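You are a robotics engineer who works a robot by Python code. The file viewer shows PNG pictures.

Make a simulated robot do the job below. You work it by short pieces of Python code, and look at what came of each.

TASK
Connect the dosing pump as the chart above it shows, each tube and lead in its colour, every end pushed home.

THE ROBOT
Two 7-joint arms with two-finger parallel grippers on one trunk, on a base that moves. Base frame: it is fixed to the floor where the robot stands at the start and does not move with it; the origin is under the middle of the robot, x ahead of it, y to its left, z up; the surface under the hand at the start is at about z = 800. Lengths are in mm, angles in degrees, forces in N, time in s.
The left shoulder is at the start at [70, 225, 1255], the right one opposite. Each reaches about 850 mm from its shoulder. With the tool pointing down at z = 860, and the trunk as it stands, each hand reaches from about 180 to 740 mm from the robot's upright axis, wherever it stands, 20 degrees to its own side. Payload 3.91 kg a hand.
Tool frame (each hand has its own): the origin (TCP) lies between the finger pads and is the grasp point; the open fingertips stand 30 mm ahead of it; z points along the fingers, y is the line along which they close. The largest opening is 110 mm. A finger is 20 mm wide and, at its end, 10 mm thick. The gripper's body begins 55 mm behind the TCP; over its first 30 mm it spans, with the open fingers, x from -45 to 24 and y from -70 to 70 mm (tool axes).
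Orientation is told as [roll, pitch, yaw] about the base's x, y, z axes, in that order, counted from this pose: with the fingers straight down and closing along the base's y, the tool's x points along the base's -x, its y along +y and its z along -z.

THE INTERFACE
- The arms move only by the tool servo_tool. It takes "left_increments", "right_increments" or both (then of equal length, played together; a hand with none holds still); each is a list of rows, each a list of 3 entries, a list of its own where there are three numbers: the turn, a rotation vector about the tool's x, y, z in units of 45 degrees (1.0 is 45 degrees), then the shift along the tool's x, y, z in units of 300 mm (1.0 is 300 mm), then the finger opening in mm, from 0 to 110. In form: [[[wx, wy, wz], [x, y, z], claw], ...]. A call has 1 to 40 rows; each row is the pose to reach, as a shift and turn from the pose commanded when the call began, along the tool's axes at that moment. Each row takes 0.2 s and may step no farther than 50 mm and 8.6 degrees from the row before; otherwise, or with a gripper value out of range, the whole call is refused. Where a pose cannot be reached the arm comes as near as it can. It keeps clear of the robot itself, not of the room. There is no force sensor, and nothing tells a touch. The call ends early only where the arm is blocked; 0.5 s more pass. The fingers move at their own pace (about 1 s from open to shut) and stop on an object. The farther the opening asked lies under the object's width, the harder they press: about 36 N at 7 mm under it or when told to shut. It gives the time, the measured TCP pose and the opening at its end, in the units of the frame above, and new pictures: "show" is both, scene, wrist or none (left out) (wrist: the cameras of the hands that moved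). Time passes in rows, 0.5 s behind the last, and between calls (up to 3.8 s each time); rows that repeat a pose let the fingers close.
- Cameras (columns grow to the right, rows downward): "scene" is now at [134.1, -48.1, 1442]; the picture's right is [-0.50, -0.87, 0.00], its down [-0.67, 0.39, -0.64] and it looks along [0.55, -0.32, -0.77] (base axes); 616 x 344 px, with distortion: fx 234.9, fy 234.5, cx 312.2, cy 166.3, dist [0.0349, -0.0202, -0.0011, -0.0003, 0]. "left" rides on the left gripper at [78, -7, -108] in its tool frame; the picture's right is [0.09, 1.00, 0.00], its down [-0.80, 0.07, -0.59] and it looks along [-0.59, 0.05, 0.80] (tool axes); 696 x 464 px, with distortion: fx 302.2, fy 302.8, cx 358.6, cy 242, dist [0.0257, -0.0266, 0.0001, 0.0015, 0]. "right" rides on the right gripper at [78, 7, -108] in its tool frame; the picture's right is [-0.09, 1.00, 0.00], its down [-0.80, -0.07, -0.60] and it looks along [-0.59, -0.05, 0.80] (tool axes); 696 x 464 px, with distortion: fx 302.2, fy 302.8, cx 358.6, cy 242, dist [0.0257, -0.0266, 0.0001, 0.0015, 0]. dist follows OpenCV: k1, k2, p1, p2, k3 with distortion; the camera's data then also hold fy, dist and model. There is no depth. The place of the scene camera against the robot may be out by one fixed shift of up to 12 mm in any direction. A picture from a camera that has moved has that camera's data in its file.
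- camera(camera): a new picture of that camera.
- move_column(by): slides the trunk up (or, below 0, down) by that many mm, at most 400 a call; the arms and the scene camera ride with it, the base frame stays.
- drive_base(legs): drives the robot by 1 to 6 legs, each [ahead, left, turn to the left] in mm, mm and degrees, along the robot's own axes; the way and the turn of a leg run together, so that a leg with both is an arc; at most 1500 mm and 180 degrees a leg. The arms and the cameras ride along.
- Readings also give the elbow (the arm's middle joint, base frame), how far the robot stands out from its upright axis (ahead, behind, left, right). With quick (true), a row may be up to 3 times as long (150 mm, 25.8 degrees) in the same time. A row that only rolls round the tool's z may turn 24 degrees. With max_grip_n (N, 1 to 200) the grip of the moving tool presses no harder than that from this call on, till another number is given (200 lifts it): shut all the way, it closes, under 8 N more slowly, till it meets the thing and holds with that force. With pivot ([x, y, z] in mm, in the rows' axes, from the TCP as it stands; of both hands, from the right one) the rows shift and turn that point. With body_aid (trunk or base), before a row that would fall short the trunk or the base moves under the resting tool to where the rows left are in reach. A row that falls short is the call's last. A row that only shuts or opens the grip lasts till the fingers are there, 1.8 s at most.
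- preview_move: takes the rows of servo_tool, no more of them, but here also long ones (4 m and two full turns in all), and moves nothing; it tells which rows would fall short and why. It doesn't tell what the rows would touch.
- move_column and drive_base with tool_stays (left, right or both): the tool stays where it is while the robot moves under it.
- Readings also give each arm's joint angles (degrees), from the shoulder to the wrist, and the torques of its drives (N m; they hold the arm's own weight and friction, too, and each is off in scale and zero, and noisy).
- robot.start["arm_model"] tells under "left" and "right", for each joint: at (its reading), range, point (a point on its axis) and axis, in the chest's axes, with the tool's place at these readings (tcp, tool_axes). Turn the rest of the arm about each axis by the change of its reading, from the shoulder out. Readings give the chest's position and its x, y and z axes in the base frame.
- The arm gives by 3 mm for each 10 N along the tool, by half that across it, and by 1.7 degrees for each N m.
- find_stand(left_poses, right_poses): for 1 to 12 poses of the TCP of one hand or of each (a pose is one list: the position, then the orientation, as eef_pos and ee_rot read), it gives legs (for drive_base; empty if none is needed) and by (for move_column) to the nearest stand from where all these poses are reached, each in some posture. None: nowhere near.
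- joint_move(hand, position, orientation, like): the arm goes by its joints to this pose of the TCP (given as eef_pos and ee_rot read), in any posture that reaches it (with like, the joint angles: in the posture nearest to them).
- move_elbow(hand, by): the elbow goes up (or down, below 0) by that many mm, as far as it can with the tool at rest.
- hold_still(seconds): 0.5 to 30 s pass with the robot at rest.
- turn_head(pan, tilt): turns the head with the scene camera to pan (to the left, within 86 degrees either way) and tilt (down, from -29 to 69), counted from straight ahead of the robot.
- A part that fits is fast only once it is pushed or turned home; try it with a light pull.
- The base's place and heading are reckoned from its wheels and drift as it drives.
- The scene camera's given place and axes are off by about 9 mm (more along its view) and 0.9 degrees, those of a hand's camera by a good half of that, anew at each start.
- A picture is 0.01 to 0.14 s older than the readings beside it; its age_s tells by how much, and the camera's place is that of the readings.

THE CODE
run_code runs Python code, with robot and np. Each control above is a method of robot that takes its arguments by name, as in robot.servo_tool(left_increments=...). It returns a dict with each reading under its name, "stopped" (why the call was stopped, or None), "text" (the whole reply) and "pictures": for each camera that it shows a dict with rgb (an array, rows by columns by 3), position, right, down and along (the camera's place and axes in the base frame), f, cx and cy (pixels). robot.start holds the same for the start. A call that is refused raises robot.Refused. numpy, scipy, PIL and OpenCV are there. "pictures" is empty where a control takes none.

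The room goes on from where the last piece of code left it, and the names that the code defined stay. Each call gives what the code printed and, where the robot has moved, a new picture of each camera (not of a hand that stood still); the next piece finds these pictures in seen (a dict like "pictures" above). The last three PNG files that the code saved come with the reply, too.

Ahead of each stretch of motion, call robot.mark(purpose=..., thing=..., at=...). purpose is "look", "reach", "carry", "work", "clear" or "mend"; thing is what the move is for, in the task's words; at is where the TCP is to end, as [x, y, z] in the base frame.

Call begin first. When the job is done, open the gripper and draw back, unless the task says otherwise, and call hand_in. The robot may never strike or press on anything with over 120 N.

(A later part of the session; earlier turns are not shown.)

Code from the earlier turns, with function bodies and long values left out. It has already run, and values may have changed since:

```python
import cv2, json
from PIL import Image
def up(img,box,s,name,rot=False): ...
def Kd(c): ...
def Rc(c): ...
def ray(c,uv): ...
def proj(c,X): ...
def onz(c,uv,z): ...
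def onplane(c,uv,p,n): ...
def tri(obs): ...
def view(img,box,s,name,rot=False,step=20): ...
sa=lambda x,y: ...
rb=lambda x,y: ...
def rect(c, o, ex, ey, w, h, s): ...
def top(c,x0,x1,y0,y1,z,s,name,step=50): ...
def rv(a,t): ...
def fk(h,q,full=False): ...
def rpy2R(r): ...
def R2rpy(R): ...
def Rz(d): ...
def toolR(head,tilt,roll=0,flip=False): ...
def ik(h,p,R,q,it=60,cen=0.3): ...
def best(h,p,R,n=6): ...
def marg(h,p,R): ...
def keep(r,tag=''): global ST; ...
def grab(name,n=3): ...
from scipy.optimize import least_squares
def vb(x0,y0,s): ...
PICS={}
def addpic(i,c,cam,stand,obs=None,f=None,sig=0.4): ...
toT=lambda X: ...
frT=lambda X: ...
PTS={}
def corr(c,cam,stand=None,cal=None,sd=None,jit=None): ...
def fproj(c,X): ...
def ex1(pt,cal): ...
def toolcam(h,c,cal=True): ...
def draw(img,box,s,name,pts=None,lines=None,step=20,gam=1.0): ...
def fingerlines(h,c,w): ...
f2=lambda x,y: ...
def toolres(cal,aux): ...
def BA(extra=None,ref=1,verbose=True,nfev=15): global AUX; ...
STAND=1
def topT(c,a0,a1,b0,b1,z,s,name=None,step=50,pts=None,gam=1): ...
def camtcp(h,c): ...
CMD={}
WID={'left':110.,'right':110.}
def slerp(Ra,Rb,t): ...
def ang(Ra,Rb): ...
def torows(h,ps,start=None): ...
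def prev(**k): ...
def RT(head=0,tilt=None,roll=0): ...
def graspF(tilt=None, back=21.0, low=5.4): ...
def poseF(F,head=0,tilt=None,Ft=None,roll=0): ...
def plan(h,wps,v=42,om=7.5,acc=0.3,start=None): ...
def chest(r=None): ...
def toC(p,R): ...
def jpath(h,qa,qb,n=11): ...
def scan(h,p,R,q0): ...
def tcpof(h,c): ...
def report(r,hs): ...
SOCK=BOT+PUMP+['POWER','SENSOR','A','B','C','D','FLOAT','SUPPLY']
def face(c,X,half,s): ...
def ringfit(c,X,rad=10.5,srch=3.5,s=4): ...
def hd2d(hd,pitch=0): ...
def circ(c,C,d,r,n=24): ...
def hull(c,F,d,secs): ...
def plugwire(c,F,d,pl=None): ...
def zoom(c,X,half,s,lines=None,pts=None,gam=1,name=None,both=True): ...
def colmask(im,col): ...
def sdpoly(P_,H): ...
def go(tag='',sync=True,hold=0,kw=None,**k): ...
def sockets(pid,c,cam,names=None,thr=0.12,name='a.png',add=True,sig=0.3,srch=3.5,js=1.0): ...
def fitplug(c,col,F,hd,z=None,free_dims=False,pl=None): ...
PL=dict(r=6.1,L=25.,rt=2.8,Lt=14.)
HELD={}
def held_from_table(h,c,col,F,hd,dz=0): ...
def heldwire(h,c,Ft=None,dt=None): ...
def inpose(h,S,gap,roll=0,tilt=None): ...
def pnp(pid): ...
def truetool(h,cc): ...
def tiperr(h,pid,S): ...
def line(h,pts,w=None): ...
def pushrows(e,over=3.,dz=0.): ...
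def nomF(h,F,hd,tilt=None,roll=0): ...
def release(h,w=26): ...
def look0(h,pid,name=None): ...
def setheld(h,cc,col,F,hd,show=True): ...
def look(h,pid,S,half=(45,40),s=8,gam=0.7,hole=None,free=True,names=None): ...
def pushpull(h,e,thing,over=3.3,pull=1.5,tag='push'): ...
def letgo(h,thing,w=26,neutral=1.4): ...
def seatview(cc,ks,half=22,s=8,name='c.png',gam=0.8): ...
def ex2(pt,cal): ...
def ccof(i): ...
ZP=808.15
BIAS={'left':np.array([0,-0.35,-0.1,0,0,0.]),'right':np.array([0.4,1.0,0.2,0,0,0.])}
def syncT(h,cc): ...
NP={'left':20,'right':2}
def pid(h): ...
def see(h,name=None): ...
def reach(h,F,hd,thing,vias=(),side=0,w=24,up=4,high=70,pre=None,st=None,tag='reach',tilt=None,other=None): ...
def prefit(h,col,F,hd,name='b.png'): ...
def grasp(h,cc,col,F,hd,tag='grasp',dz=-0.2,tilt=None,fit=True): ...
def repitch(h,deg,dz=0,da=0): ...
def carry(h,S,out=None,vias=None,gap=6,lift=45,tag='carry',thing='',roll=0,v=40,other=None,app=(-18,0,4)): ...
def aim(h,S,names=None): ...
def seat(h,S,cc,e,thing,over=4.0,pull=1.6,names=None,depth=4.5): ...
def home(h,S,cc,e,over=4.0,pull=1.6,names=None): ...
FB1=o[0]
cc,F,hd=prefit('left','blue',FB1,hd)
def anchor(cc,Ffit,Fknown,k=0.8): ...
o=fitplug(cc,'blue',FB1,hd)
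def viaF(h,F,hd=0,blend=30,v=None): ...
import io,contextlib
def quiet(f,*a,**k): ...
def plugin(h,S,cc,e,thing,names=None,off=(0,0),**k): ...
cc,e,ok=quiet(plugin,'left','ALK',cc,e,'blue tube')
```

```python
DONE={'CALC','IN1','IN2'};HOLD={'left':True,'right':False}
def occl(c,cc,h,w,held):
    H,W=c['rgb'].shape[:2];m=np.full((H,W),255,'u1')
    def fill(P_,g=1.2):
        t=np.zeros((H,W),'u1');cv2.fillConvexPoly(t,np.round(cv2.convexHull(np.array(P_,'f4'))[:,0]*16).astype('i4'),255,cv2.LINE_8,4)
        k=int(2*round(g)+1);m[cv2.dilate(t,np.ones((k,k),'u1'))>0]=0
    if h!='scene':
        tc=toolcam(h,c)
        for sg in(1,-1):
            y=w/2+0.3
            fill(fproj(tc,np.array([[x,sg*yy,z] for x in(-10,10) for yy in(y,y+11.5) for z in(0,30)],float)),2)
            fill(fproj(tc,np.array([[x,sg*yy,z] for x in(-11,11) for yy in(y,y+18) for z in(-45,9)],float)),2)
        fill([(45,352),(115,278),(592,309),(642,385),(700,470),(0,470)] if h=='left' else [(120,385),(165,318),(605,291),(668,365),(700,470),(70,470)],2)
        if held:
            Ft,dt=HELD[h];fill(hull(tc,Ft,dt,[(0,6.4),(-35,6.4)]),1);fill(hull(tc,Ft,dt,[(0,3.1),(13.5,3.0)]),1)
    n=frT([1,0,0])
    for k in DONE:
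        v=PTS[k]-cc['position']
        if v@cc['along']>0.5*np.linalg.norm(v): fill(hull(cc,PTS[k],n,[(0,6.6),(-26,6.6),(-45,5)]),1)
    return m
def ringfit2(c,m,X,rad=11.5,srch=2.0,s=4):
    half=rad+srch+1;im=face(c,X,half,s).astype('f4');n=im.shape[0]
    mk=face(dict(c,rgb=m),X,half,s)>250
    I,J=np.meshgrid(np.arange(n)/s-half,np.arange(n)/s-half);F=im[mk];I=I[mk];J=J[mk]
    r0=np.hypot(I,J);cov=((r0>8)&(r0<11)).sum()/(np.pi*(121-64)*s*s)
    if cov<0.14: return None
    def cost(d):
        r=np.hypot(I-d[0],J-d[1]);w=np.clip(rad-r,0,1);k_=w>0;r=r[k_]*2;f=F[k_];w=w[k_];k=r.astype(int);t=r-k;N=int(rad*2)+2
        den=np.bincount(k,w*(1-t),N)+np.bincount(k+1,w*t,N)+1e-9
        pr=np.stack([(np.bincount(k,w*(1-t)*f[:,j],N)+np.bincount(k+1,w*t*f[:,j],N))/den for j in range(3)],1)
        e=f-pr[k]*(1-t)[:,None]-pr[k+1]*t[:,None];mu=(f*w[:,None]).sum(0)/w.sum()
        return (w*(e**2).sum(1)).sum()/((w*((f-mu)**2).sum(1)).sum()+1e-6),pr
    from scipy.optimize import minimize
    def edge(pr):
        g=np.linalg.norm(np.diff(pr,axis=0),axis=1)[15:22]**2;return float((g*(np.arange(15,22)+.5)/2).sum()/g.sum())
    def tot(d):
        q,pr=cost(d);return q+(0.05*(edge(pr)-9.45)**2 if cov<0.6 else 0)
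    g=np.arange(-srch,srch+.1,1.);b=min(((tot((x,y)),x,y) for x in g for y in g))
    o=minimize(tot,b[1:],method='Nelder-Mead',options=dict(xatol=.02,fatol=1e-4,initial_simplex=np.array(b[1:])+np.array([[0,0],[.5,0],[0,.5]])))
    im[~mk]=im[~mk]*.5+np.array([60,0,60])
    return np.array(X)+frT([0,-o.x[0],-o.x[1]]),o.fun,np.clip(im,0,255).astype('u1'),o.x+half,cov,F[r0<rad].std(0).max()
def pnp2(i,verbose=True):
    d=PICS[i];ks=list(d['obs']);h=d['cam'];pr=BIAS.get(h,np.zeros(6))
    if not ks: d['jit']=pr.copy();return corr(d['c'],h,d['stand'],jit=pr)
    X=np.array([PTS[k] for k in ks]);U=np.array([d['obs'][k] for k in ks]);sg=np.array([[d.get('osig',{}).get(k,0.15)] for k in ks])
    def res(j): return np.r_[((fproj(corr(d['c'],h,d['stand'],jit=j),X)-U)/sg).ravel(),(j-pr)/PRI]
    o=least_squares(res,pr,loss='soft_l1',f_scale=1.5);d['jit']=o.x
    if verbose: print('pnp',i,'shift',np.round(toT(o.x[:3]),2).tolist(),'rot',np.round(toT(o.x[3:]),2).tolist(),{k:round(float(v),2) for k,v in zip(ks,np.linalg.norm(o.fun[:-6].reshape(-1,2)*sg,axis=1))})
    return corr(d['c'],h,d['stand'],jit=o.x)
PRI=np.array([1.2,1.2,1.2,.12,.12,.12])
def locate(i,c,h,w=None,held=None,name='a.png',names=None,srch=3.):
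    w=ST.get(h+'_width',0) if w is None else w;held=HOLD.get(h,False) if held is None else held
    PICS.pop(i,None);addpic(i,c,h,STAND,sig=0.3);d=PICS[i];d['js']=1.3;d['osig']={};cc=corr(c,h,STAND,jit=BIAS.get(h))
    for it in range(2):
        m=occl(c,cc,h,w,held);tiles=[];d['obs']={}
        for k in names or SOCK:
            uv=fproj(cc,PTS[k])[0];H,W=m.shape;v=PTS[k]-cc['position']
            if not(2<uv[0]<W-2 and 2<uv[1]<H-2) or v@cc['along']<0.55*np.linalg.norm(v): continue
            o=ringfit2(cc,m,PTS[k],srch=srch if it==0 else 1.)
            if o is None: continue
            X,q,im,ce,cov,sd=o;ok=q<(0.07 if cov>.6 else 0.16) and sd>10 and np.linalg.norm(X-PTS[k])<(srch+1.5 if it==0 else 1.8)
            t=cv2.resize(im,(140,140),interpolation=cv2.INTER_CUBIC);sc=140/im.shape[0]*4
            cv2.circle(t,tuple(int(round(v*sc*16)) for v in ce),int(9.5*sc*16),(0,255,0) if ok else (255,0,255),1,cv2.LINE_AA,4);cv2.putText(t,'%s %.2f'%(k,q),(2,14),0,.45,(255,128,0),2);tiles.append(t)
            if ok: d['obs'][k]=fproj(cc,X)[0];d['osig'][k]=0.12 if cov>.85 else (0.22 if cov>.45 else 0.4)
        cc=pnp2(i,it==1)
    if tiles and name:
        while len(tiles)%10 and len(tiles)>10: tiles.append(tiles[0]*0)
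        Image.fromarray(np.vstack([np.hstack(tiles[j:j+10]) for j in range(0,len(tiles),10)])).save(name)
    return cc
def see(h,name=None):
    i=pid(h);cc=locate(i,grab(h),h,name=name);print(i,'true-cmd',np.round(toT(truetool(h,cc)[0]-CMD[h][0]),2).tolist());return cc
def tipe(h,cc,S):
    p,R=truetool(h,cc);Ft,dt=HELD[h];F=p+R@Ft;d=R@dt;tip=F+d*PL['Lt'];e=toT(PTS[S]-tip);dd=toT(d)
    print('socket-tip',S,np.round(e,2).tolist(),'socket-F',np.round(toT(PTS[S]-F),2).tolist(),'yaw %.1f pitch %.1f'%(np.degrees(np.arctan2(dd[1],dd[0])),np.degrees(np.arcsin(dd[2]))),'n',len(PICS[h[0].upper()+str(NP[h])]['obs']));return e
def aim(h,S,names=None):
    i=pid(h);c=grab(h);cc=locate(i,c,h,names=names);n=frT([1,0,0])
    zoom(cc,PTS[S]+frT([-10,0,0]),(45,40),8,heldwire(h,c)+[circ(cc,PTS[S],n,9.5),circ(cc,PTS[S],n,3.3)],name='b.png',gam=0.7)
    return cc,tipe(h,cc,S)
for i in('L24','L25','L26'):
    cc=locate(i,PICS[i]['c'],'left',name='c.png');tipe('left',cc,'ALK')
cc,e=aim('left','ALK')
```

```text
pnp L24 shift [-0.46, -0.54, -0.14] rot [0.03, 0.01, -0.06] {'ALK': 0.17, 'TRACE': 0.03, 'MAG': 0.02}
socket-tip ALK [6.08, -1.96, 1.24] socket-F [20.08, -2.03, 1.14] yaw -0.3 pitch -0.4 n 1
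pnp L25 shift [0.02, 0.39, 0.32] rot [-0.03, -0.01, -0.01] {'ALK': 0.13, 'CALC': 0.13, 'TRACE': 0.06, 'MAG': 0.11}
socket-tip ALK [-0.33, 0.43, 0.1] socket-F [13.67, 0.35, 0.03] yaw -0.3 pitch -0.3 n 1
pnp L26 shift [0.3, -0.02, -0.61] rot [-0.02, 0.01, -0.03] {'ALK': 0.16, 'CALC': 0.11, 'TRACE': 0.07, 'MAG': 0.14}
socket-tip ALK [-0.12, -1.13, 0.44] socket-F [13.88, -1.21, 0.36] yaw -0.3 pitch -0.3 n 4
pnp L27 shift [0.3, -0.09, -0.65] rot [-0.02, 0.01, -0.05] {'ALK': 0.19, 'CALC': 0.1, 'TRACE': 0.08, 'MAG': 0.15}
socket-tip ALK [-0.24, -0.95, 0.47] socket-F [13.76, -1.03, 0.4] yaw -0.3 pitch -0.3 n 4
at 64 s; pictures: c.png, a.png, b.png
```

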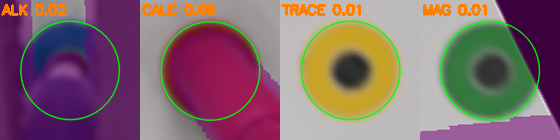

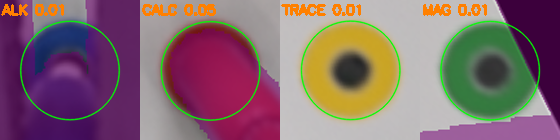

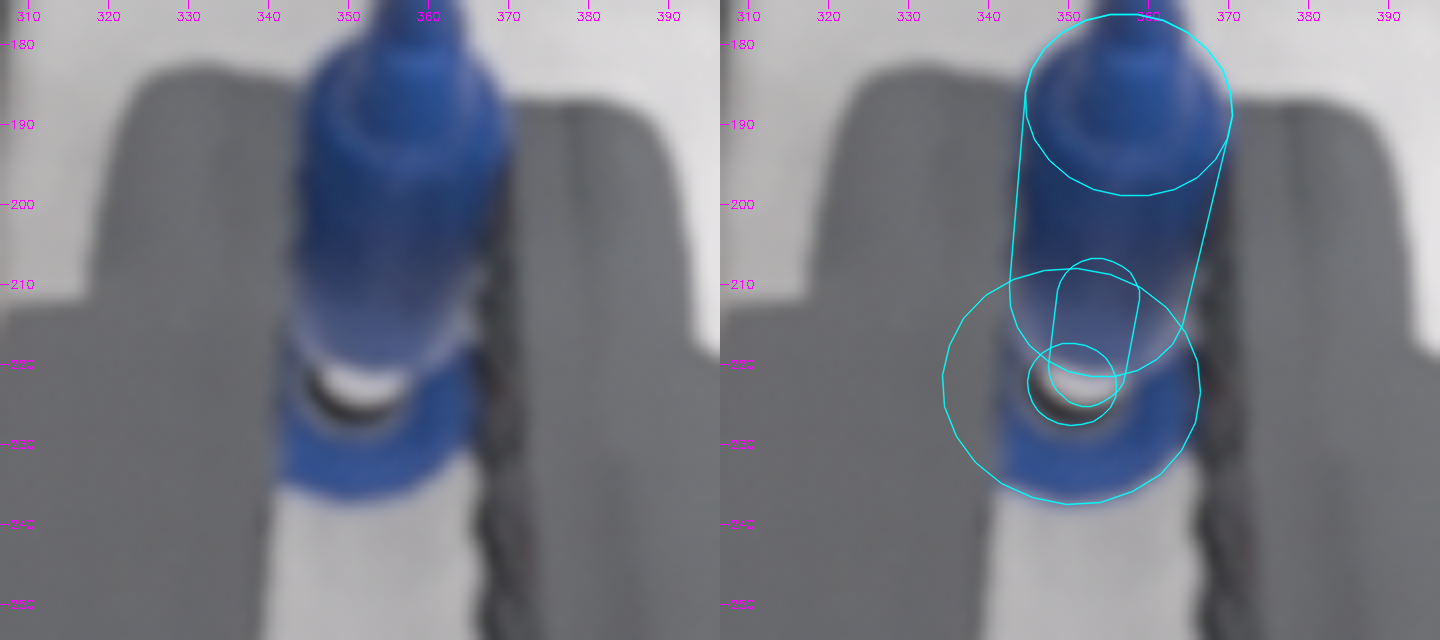

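```python
def soft(x): return np.sign(x)*max(abs(x)-0.45,0.55*abs(x))
def plugin(h,S,cc,e,thing,names=None,off=(0,0),**k):
    off=np.array([0,*off]);e=e+off
    robot.mark(purpose="work",thing=thing,at=(CMD[h][0]+frT([e[0]+14,e[1],e[2]])).tolist())
    if np.hypot(e[1],e[2])>1.1 or e[0]>3:
        syncT(h,cc);a=max(0,e[0]-0.6);b,z=soft(e[1]),soft(e[2])
        go('mouth',sync=False,**{h:line(h,[[a*.5,b*.8,z*.8],[a,b,z]])})
        cc,e=aim(h,S,names);e=e+off;Image.open('b.png').save('c.png')
    print('MOUTH',np.round(e,2).tolist())
    if np.hypot(e[1],e[2])>1.6: print('NOT ALIGNED');return cc,e-off,False
    return seat(h,S,cc,np.array([e[0],soft(e[1]),soft(e[2])]),thing,names=names,**k)
cc,e,ok=quiet(plugin,'left','ALK',cc,e,'blue tube');print(ok)
```

```text
MOUTH [-0.24, -0.95, 0.47]
socket-tip ALK [-3.67, -0.19, 0.0] socket-F [10.33, -0.29, -0.09] yaw -0.4 pitch -0.4 n 4
ENTERED gap 10.33 give 1.03
socket-tip ALK [-15.16, 0.8, 0.77] socket-F [-1.16, 0.7, 0.55] yaw -0.4 pitch -0.9 n 1
PUSHED gap -1.16 give 2.61
socket-tip ALK [-14.18, -0.15, 0.26] socket-F [-0.18, -0.24, 0.14] yaw -0.4 pitch -0.5 n 1
PULLED gap -0.18 moved 0.98 stretch 0.44
False
at 67 s; pictures: scene, left, a.png, b.png
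```

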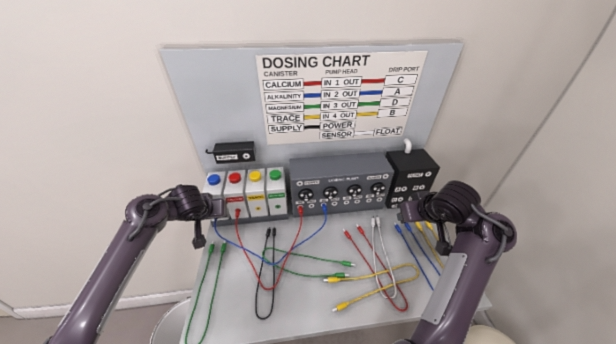

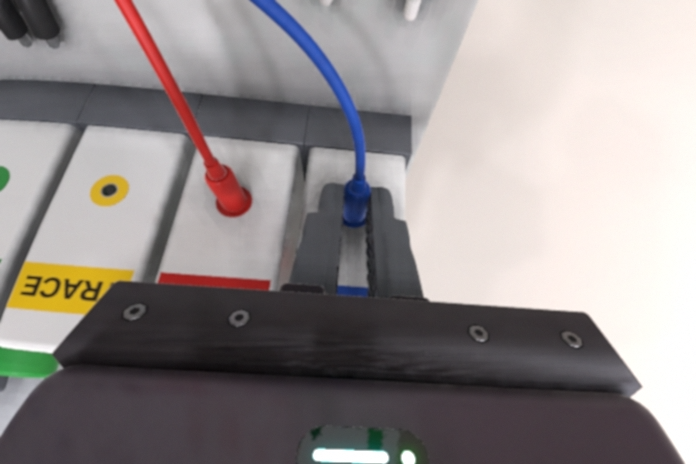

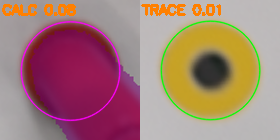

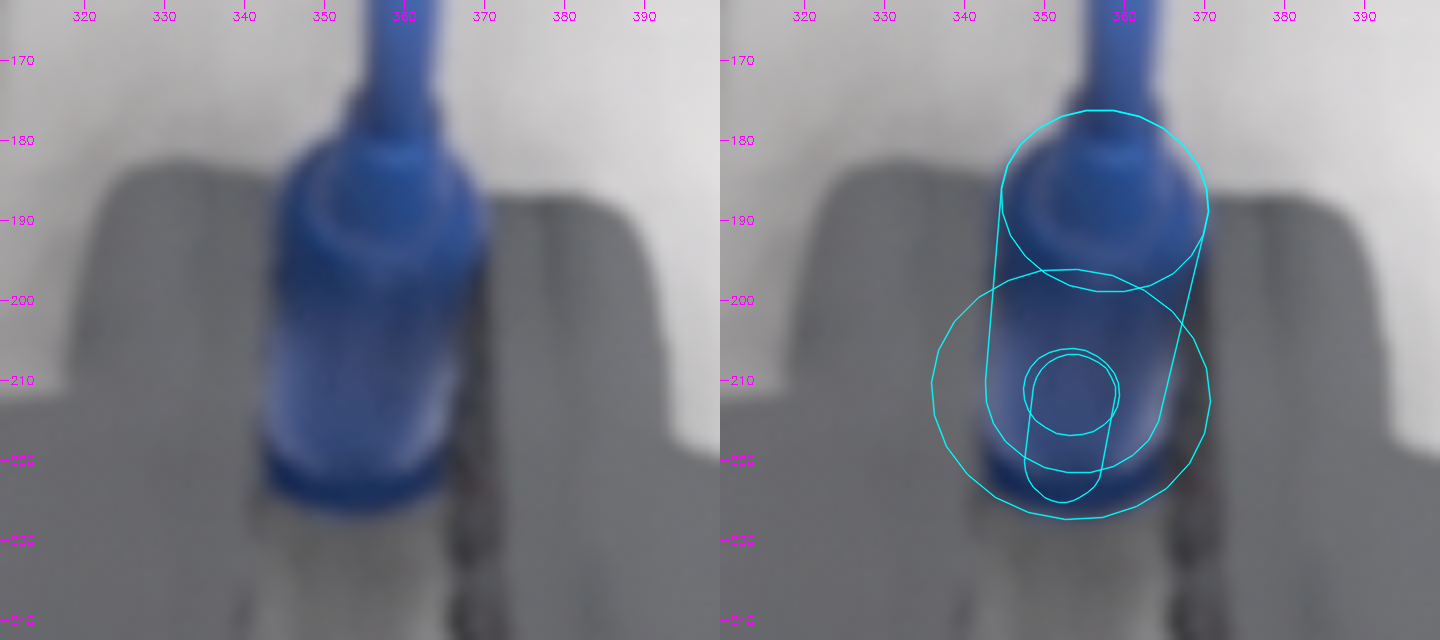

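```python
INHOLE={}
def pnp2(i,verbose=True):
    d=PICS[i];ks=list(d['obs']);h=d['cam'];pr=BIAS.get(h,np.zeros(6))
    if not ks: d['jit']=pr.copy();return corr(d['c'],h,d['stand'],jit=pr)
    X=np.array([PTS[k] for k in ks]);U=np.array([d['obs'][k] for k in ks]);sg=np.array([[d.get('osig',{}).get(k,0.15)] for k in ks])
    def res(j):
        cc=corr(d['c'],h,d['stand'],jit=j);r=np.r_[((fproj(cc,X)-U)/sg).ravel(),(j-pr)/PRI]
        if INHOLE.get(h):
            S,b0,z0=INHOLE[h];p,R=truetool(h,cc);e=toT(PTS[S]-p-R@HELD[h][0]);r=np.r_[r,(e[1]-b0)/.15,(e[2]-z0)/.35]
        return r
    o=least_squares(res,pr,loss='soft_l1',f_scale=1.5);d['jit']=o.x
    if verbose: print('pnp',i,'shift',np.round(toT(o.x[:3]),2).tolist(),'rot',np.round(toT(o.x[3:]),2).tolist(),{k:round(float(v),2) for k,v in zip(ks,np.linalg.norm(o.fun[:2*len(ks)].reshape(-1,2)*sg,axis=1))})
    return corr(d['c'],h,d['stand'],jit=o.x)
def home(h,S,cc,e,over=4.0,pull=1.8,names=None):
    p,R=truetool(h,cc);eF=toT(PTS[S]-p-R@HELD[h][0]);INHOLE[h]=(S,float(np.clip(eF[1],-.3,.3)),float(np.clip(eF[2],-.6,.6)))
    give=toT(CMD[h][0]-p)[0];end=e[0]+PL['Lt']-give+over
    r=go('push',sync=False,hold=1,**{h:line(h,[[a,0,0] for a in np.linspace(0,end,5)[1:]])})
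    cc,e1=aim(h,S,names);p1=truetool(h,cc)[0]
    gap=e1[0]+PL['Lt'];give=toT(CMD[h][0]-p1)[0];print('PUSHED gap %.2f give %.2f'%(gap,give))
    if gap>1.6 or give<2 or r['stopped']: print('NOT SEATED? stopping');return cc,e1,False
    r=go('pull',sync=False,hold=1,**{h:line(h,[[-give*.7,0,0],[-give-pull,0,0]])})
    cc,e2=aim(h,S,names);p2=truetool(h,cc)[0];STRETCH[h]=toT(p2-CMD[h][0])[0]
    print('PULLED gap %.2f moved %.2f stretch %.2f'%(e2[0]+PL['Lt'],e2[0]-e1[0],STRETCH[h]))
    return cc,e2,e2[0]-e1[0]<0.5
STRETCH={}
INHOLE['left']=('ALK',-0.25,0.0)
for i in('L29','L30'):
    c_=pnp2(i);tipe('left',c_,'ALK')
r=go('pull',sync=False,hold=1,left=line('left',[[-1.0,0,0]]))
cc,e=aim('left','ALK');STRETCH['left']=toT(truetool('left',cc)[0]-CMD['left'][0])[0];print(STRETCH)
SC=grab('scene');view(SC['rgb'],(180,150,400,344),6,'c.png')
```

```text
pnp L29 shift [-0.22, 1.14, 1.02] rot [-0.01, -0.02, 0.02] {'TRACE': 0.01}
socket-tip ALK [-14.08, -0.12, 0.21] socket-F [-0.08, -0.22, -0.01] yaw -0.4 pitch -0.9 n 1
pnp L30 shift [0.24, 0.17, -0.48] rot [0.04, 0.01, 0.02] {'TRACE': 0.01}
socket-tip ALK [-14.15, -0.17, 0.2] socket-F [-0.15, -0.26, 0.08] yaw -0.4 pitch -0.5 n 1
pull rows 2
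stopped None t 67.4 chest z 1254.9
left tcpT [714.6  84.5 896.9] act-cmd [1.55, 0.62, -0.38] rot [-0.33, 0.18, 0.26] read-cam [-0.7 -0.4 -1.3] w 11.3 q [33, 22, -20, 77, -48, -60, 65]
  | left joints allow a turn about the tool's z of: [320.0, -180.0]
pnp L31 shift [-0.54, -0.87, 0.41] rot [-0.01, -0.01, -0.03] {'TRACE': 0.0}
socket-tip ALK [-13.9, -0.21, 0.08] socket-F [0.1, -0.25, 0.04] yaw -0.2 pitch -0.2 n 1
{'left': np.float64(1.009931163593455)}
at 67 s; pictures: scene, a.png, b.png, c.png
```

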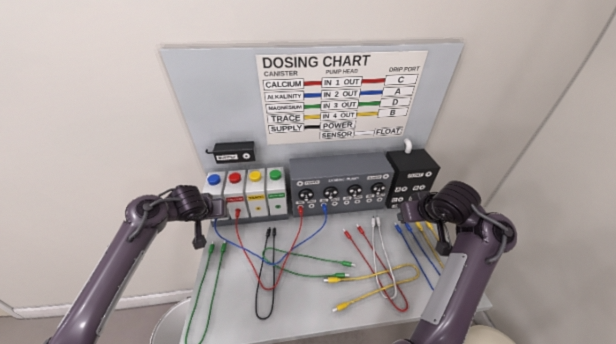

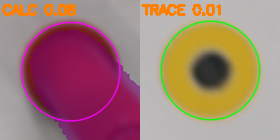

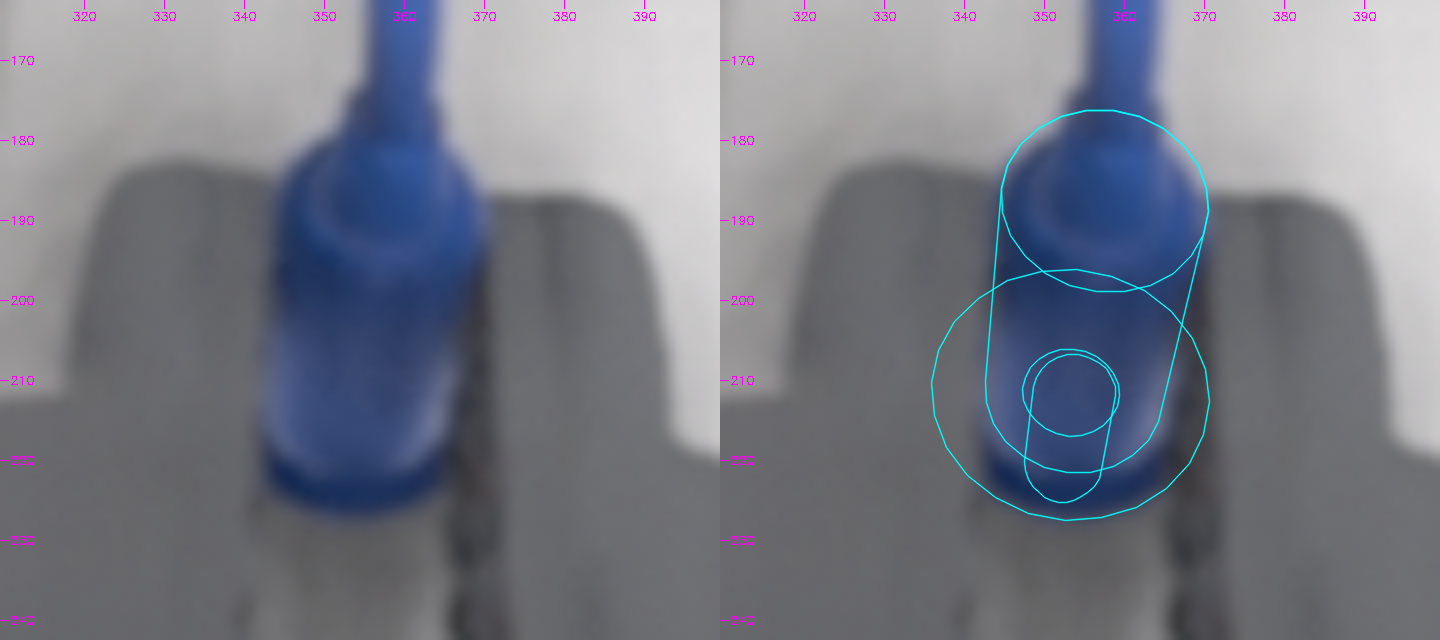

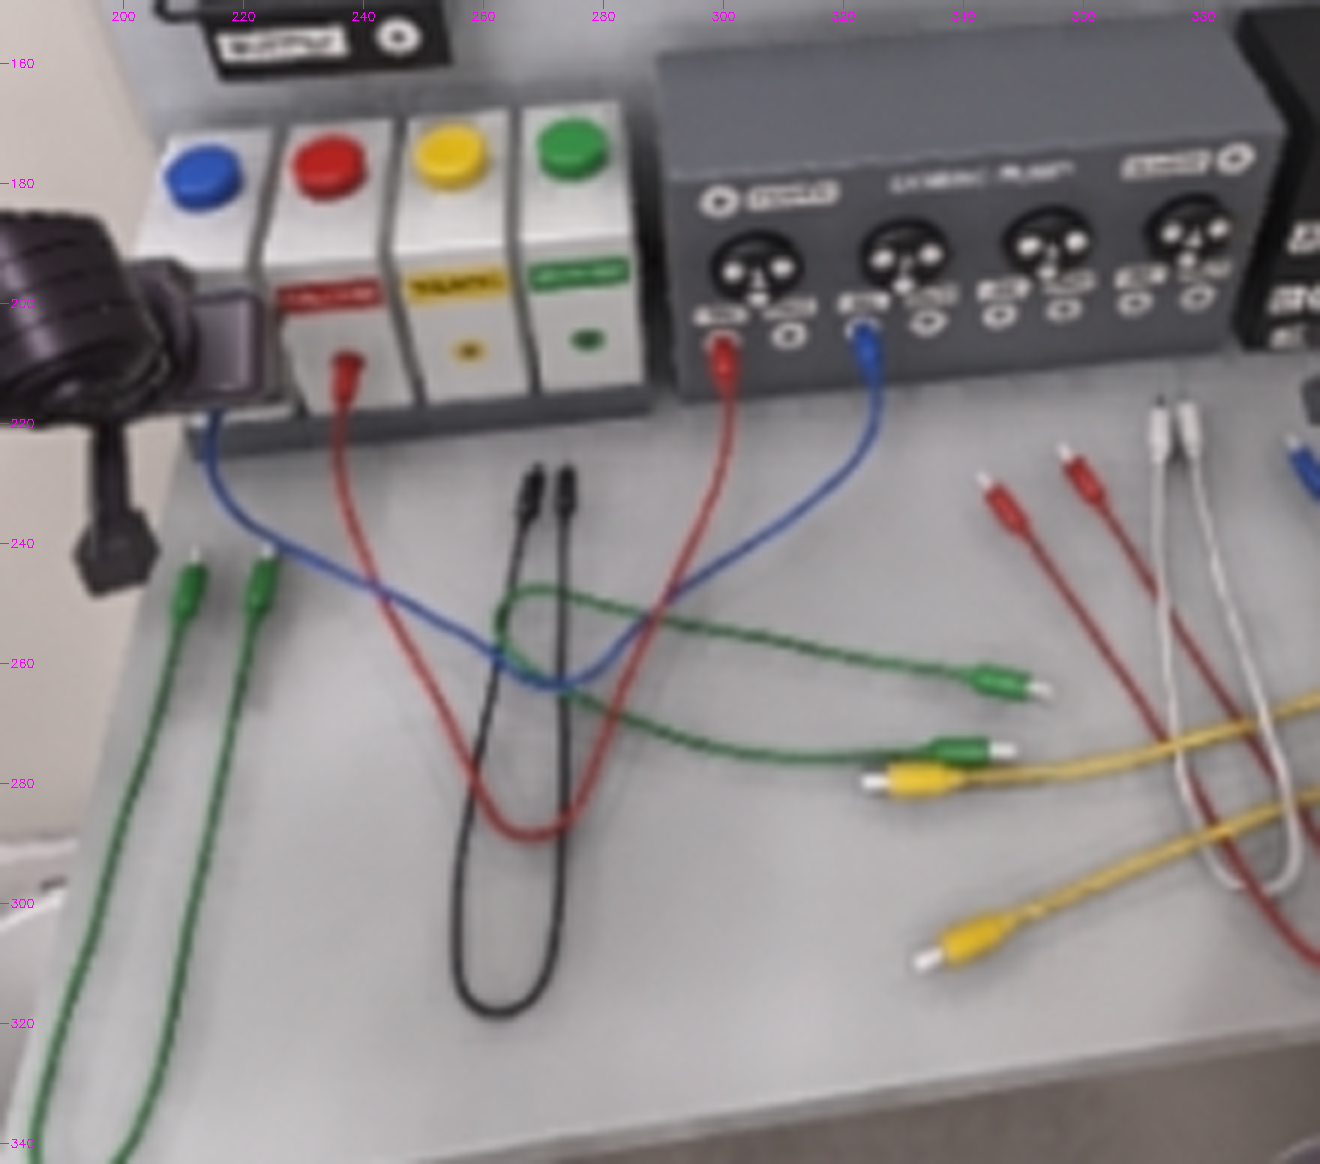

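```python
def letgo(h,thing,S,w=24):
    p,R=CMD[h];p=p+frT([STRETCH.get(h,1.3),0,0]);DONE.add(S);INHOLE[h]=None;HOLD[h]=False
    return [(p,R,WID[h]),(p,R,w)],(p,R,w)
def back(st): return (st[0]+frT([-20,0,28]),st[1],st[2],15,20)
ccS=corr(SC,'scene',1,jit=PICS['S1']['jit'])
FG2,hG2=fitplug(ccS,'green',[548,-312,ZP],-108)[:2];print(FG2,hG2,fitplug(ccof('R1'),'green',[548,-312,ZP],-108)[:2],fitplug(ccof('S1'),'green',[548,-312,ZP],-108)[:2])
pre,st=letgo('left','blue tube','ALK')
robot.mark(purpose="clear",thing="blue tube",at=back(st)[0].tolist())
r=go('rel',sync=False,left=pre)
pv,Rv=poseF([640,-60,935],-45)
r=reach('left',FG2,-109,'green tube',vias=[back(st),(pv,Rv,28,60)],w=28,up=22,high=85)
cc,F,hd=prefit('left','green',FG2,-109)
```

```text
[ 547.8 -313.7  808.1] -109.0 (array([ 548.1, -312.6,  808.1]), -110.8) (array([ 547.6, -313.8,  808.1]), -108.9)
rel rows 2
stopped None t 68.2 chest z 1255.6
left tcpT [713.5  84.7 898.4] act-cmd [-0.5, 0.88, 1.12] rot [-0.34, 0.23, 0.09] read-cam [ 0.3 -0.1 -2.9] w 24.3 q [33, 22, -20, 76, -48, -60, 65]
  | left joints allow a turn about the tool's z of: [320.0, -190.0]
reach rows 20
stopped None t 73.0 chest z 1254.0
left tcpT [ 555.3 -287.3  856.8] act-cmd [-1.75, -0.52, 1.28] rot [0.04, 0.01, -0.07] read-cam [ 1.2 -0.9 -1.1] w 28.2 q [64, -6, -73, 40, -70, -1, 18]
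  | left joints allow a turn about the tool's z of: [250.0, -180.0]
pnp L32 shift [-0.34, -1.44, -0.17] rot [-0.0, 0.0, 0.04] {'IN4': 0.08, 'OUT4': 0.11, 'C': 0.82}
L32 true-cmd [-2.02, -1.99, 1.12]
plug (array([ 547.9, -313.5,  808.1]), -110.1, 0.073)
at 73 s; pictures: scene, left, b.png
```

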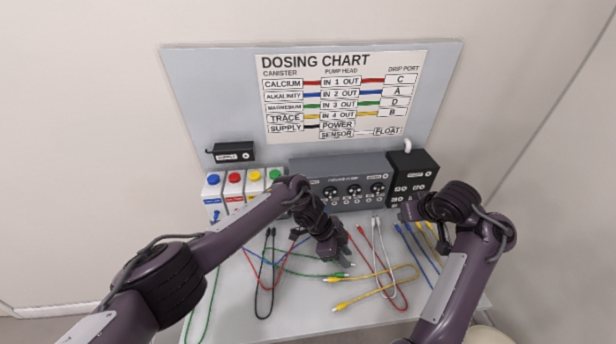

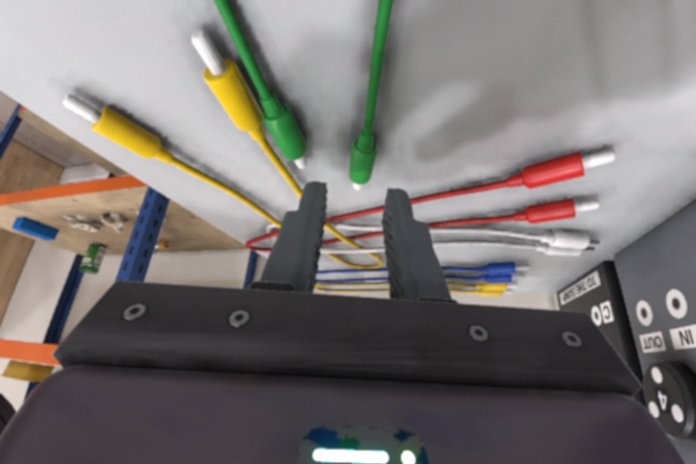

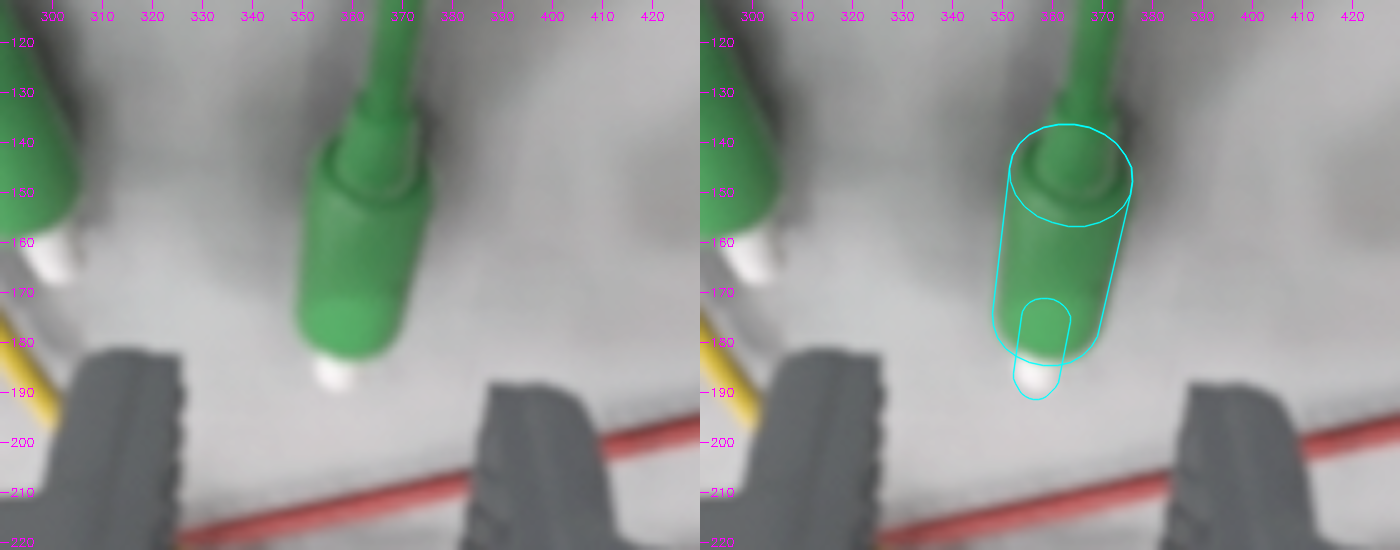

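```python
print('G1',fitplug(cc,'green',[516,-288,ZP],-100)[:3],'Y2',fitplug(cc,'yellow',[508,-236,ZP],80)[:3],'Y1',fitplug(cc,'yellow',[440,-248,ZP],104)[:3])
WID['left']=23
cc=grasp('left',cc,'green',F,hd,dz=-0.3);HOLD['left']=True
```

```text
G1 (array([ 520.7, -286.3,  808.1]), -96.1, 0.206) Y2 (array([ 512.5, -239.7,  808.1]), 82.6, 0.204) Y1 (array([ 440.1, -247.9,  808.1]), 105.1, 0.116)
grasp rows 6
stopped None t 75.6 chest z 1254.0
left tcpT [ 558.8 -285.9  833.7] act-cmd [1.08, 0.96, 0.48] rot [-0.28, 0.22, 0.08] read-cam [-0.1 -1.  -0.5] w 11.5 q [64, -10, -75, 32, -68, 2, 13]
  | left joints allow a turn about the tool's z of: [250.0, -190.0]
pnp L33 shift [-0.65, -0.97, 0.01] rot [-0.02, -0.0, -0.02] {'IN4': 0.02, 'OUT4': 0.02}
L33 true-cmd [0.37, 0.15, 0.49]
held (array([ 548.2, -313.4,  808.1]), -109.0, 0.083) Ft [-10.4  -0.1  36.8] dt [-0.844, 0.018, 0.536]
at 76 s; pictures: scene, left, b.png
```

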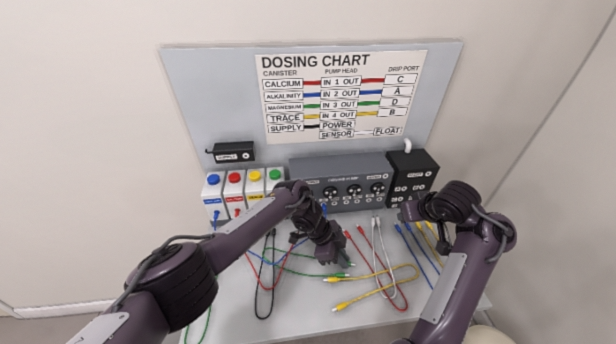

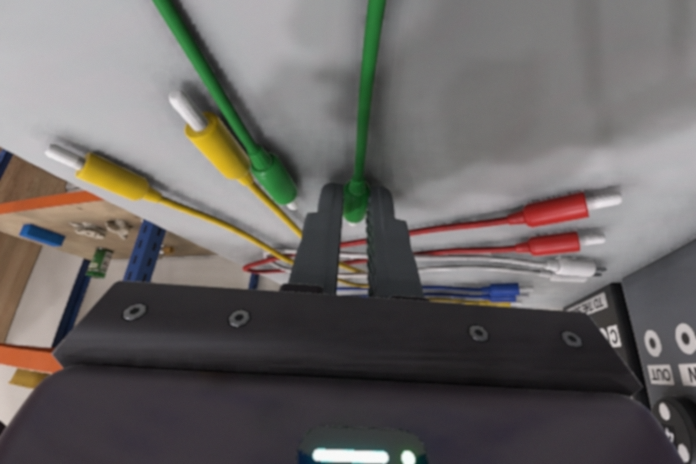

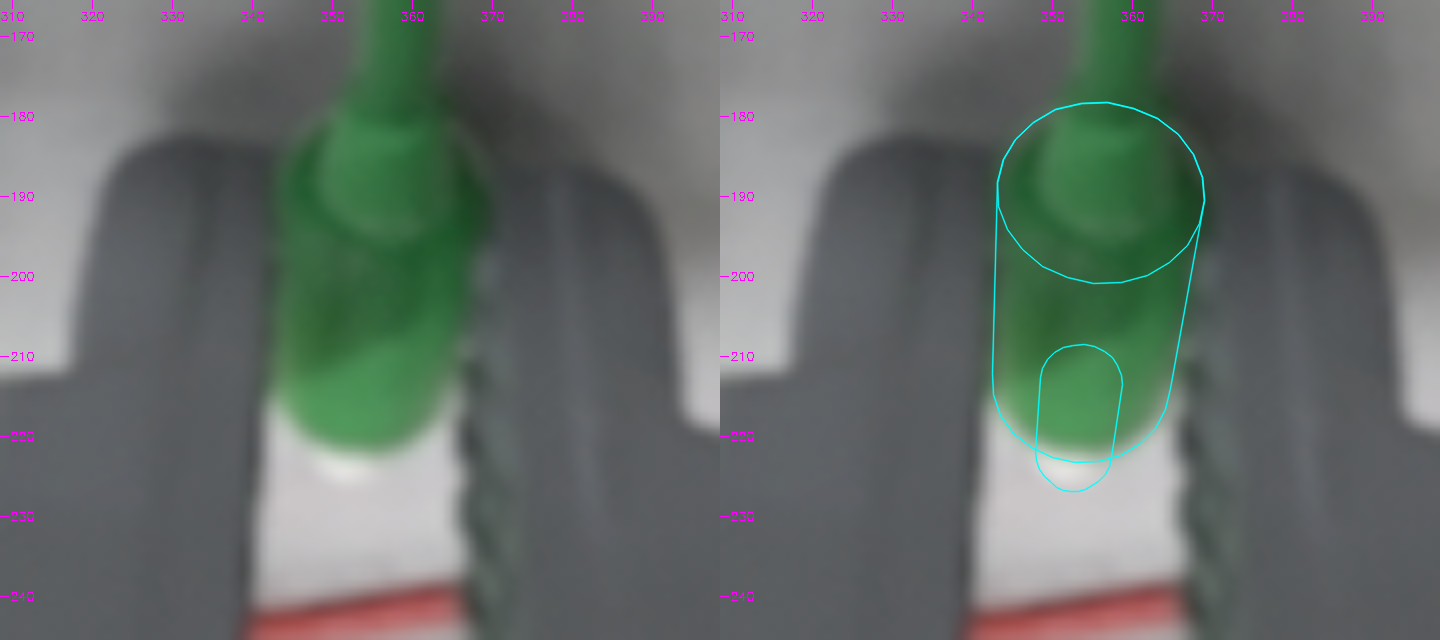

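```python
def square(h):
    Ft,dt=HELD[h];y=-0.005 if h=='left' else 0.;dt=np.array([dt[0],y,dt[2]]);HELD[h]=(np.array([Ft[0],-0.2 if h=='left' else 0,Ft[2]]),dt/np.linalg.norm(dt))
square('left');repitch('left',0,dz=-0.55);syncT('left',cc)
r=carry('left','MAG',lift=35,vias=[viaF('left',[620,-270,895],-70,50),viaF('left',[690,-150,905],-15,40)],thing='green tube',gap=4,app=(-14,0,8))
cc,e=aim('left','MAG')
SC=grab('scene');view(SC['rgb'],(180,150,400,344),6,'c.png')
```

```text
held now [-10.1  -0.2  37.3] [-0.844, -0.005, 0.536]
carry rows 20
stopped None t 80.9 chest z 1256.4
left tcpT [ 696.1 -107.1  895.3] act-cmd [0.9, 1.66, -2.03] rot [-0.42, 0.04, 0.08] read-cam [ 1.4 -0.6 -2.5] w 11.4 q [52, 13, -56, 69, -51, -59, 101]
  | left joints allow a turn about the tool's z of: [340.0, -170.0]
pnp L34 shift [0.52, -0.38, -0.12] rot [0.06, -0.0, 0.06] {'TRACE': 0.01, 'MAG': 0.39, 'IN1': 0.67, 'OUT1': 0.17, 'IN2': 0.57, 'OUT2': 0.07}
socket-tip MAG [2.66, -1.16, 1.93] socket-F [16.66, -1.2, 1.93] yaw -0.2 pitch -0.0 n 6
at 82 s; pictures: scene, left, a.png, b.png, c.png
```

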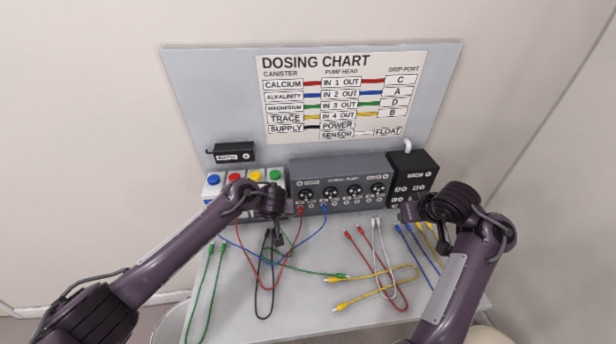

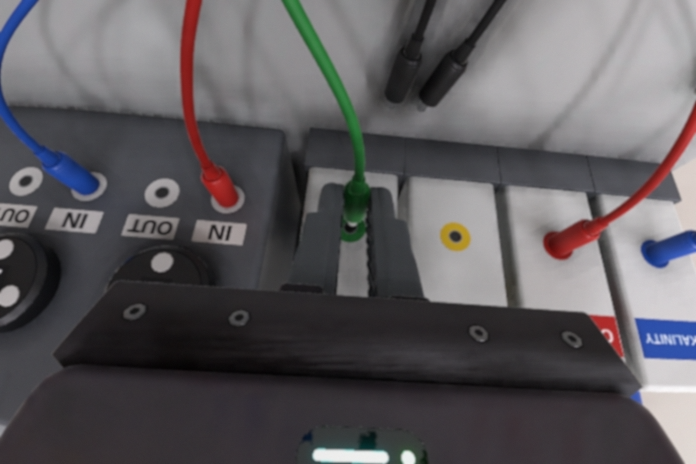

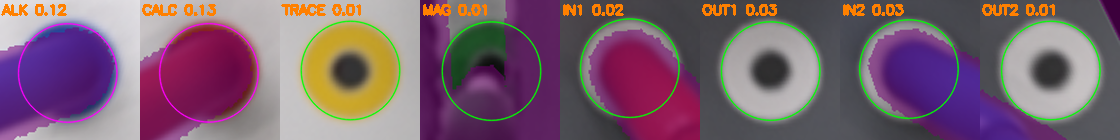

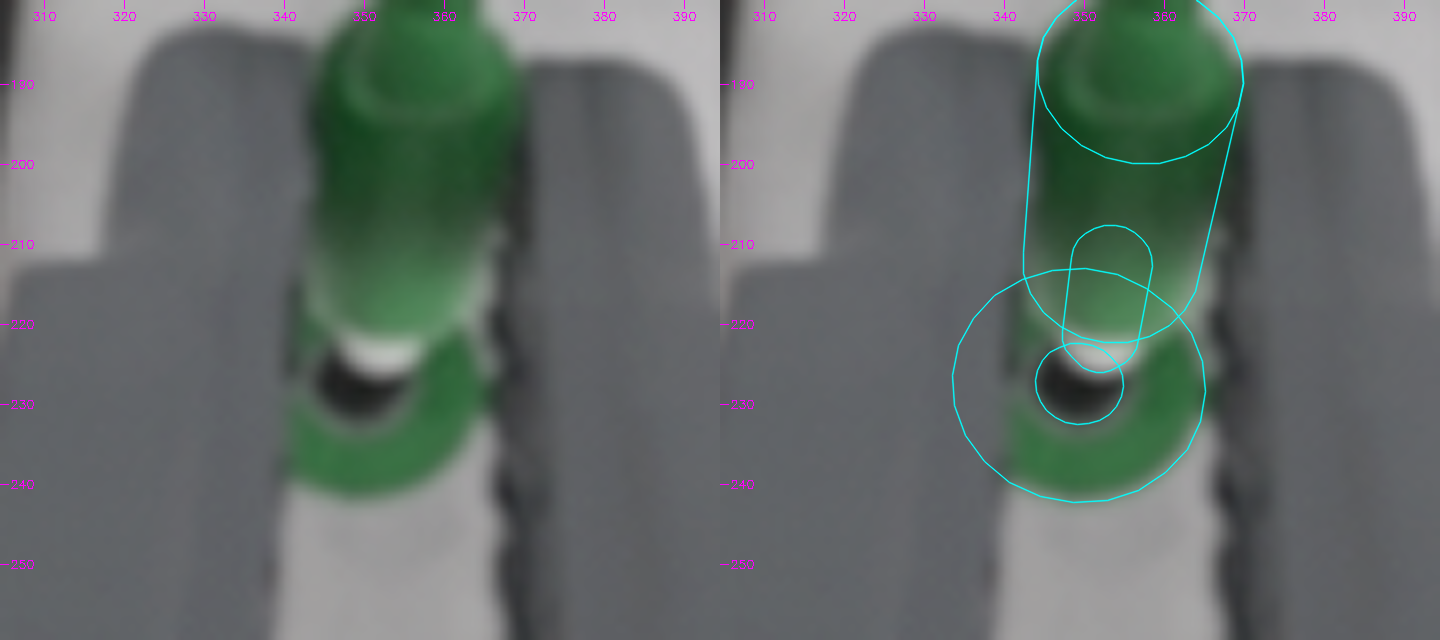

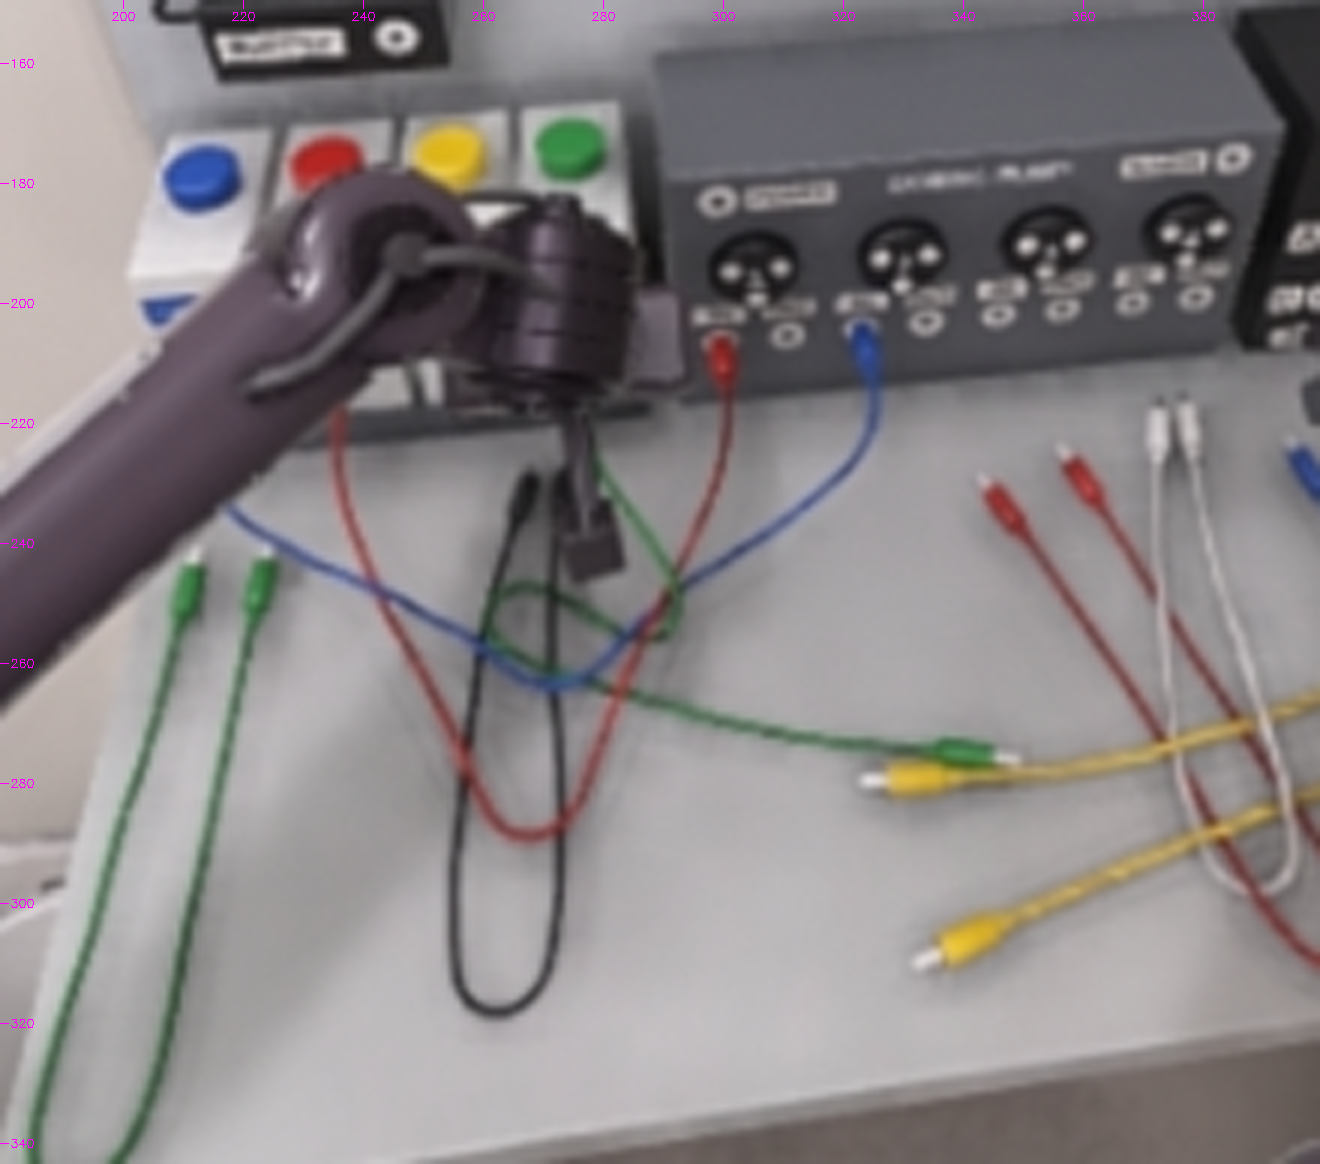

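```python
repitch('left',0,dz=0.3);e=tipe('left',cc,'MAG')
cc,e,ok=quiet(plugin,'left','MAG',cc,e,'green tube');print(ok)
```

```text
held now [-10.3  -0.2  37. ] [-0.844, -0.005, 0.536]
socket-tip MAG [2.66, -1.16, 1.63] socket-F [16.66, -1.2, 1.63] yaw -0.2 pitch -0.0 n 6
socket-tip MAG [1.13, -0.13, 0.02] socket-F [15.13, -0.17, -0.0] yaw -0.2 pitch -0.1 n 6
MOUTH [1.13, -0.13, 0.02]
socket-tip MAG [-3.2, 0.11, -0.23] socket-F [10.8, 0.09, -0.26] yaw -0.1 pitch -0.1 n 6
ENTERED gap 10.80 give 1.29
socket-tip MAG [-13.25, 0.18, -0.23] socket-F [0.75, 0.08, -0.45] yaw -0.4 pitch -0.9 n 5
PUSHED gap 0.75 give 4.40
socket-tip MAG [-13.24, 0.14, -0.31] socket-F [0.76, 0.06, -0.41] yaw -0.3 pitch -0.4 n 5
PULLED gap 0.76 moved 0.01 stretch 1.37
True
at 85 s; pictures: scene, left, c.png, a.png, b.png
```

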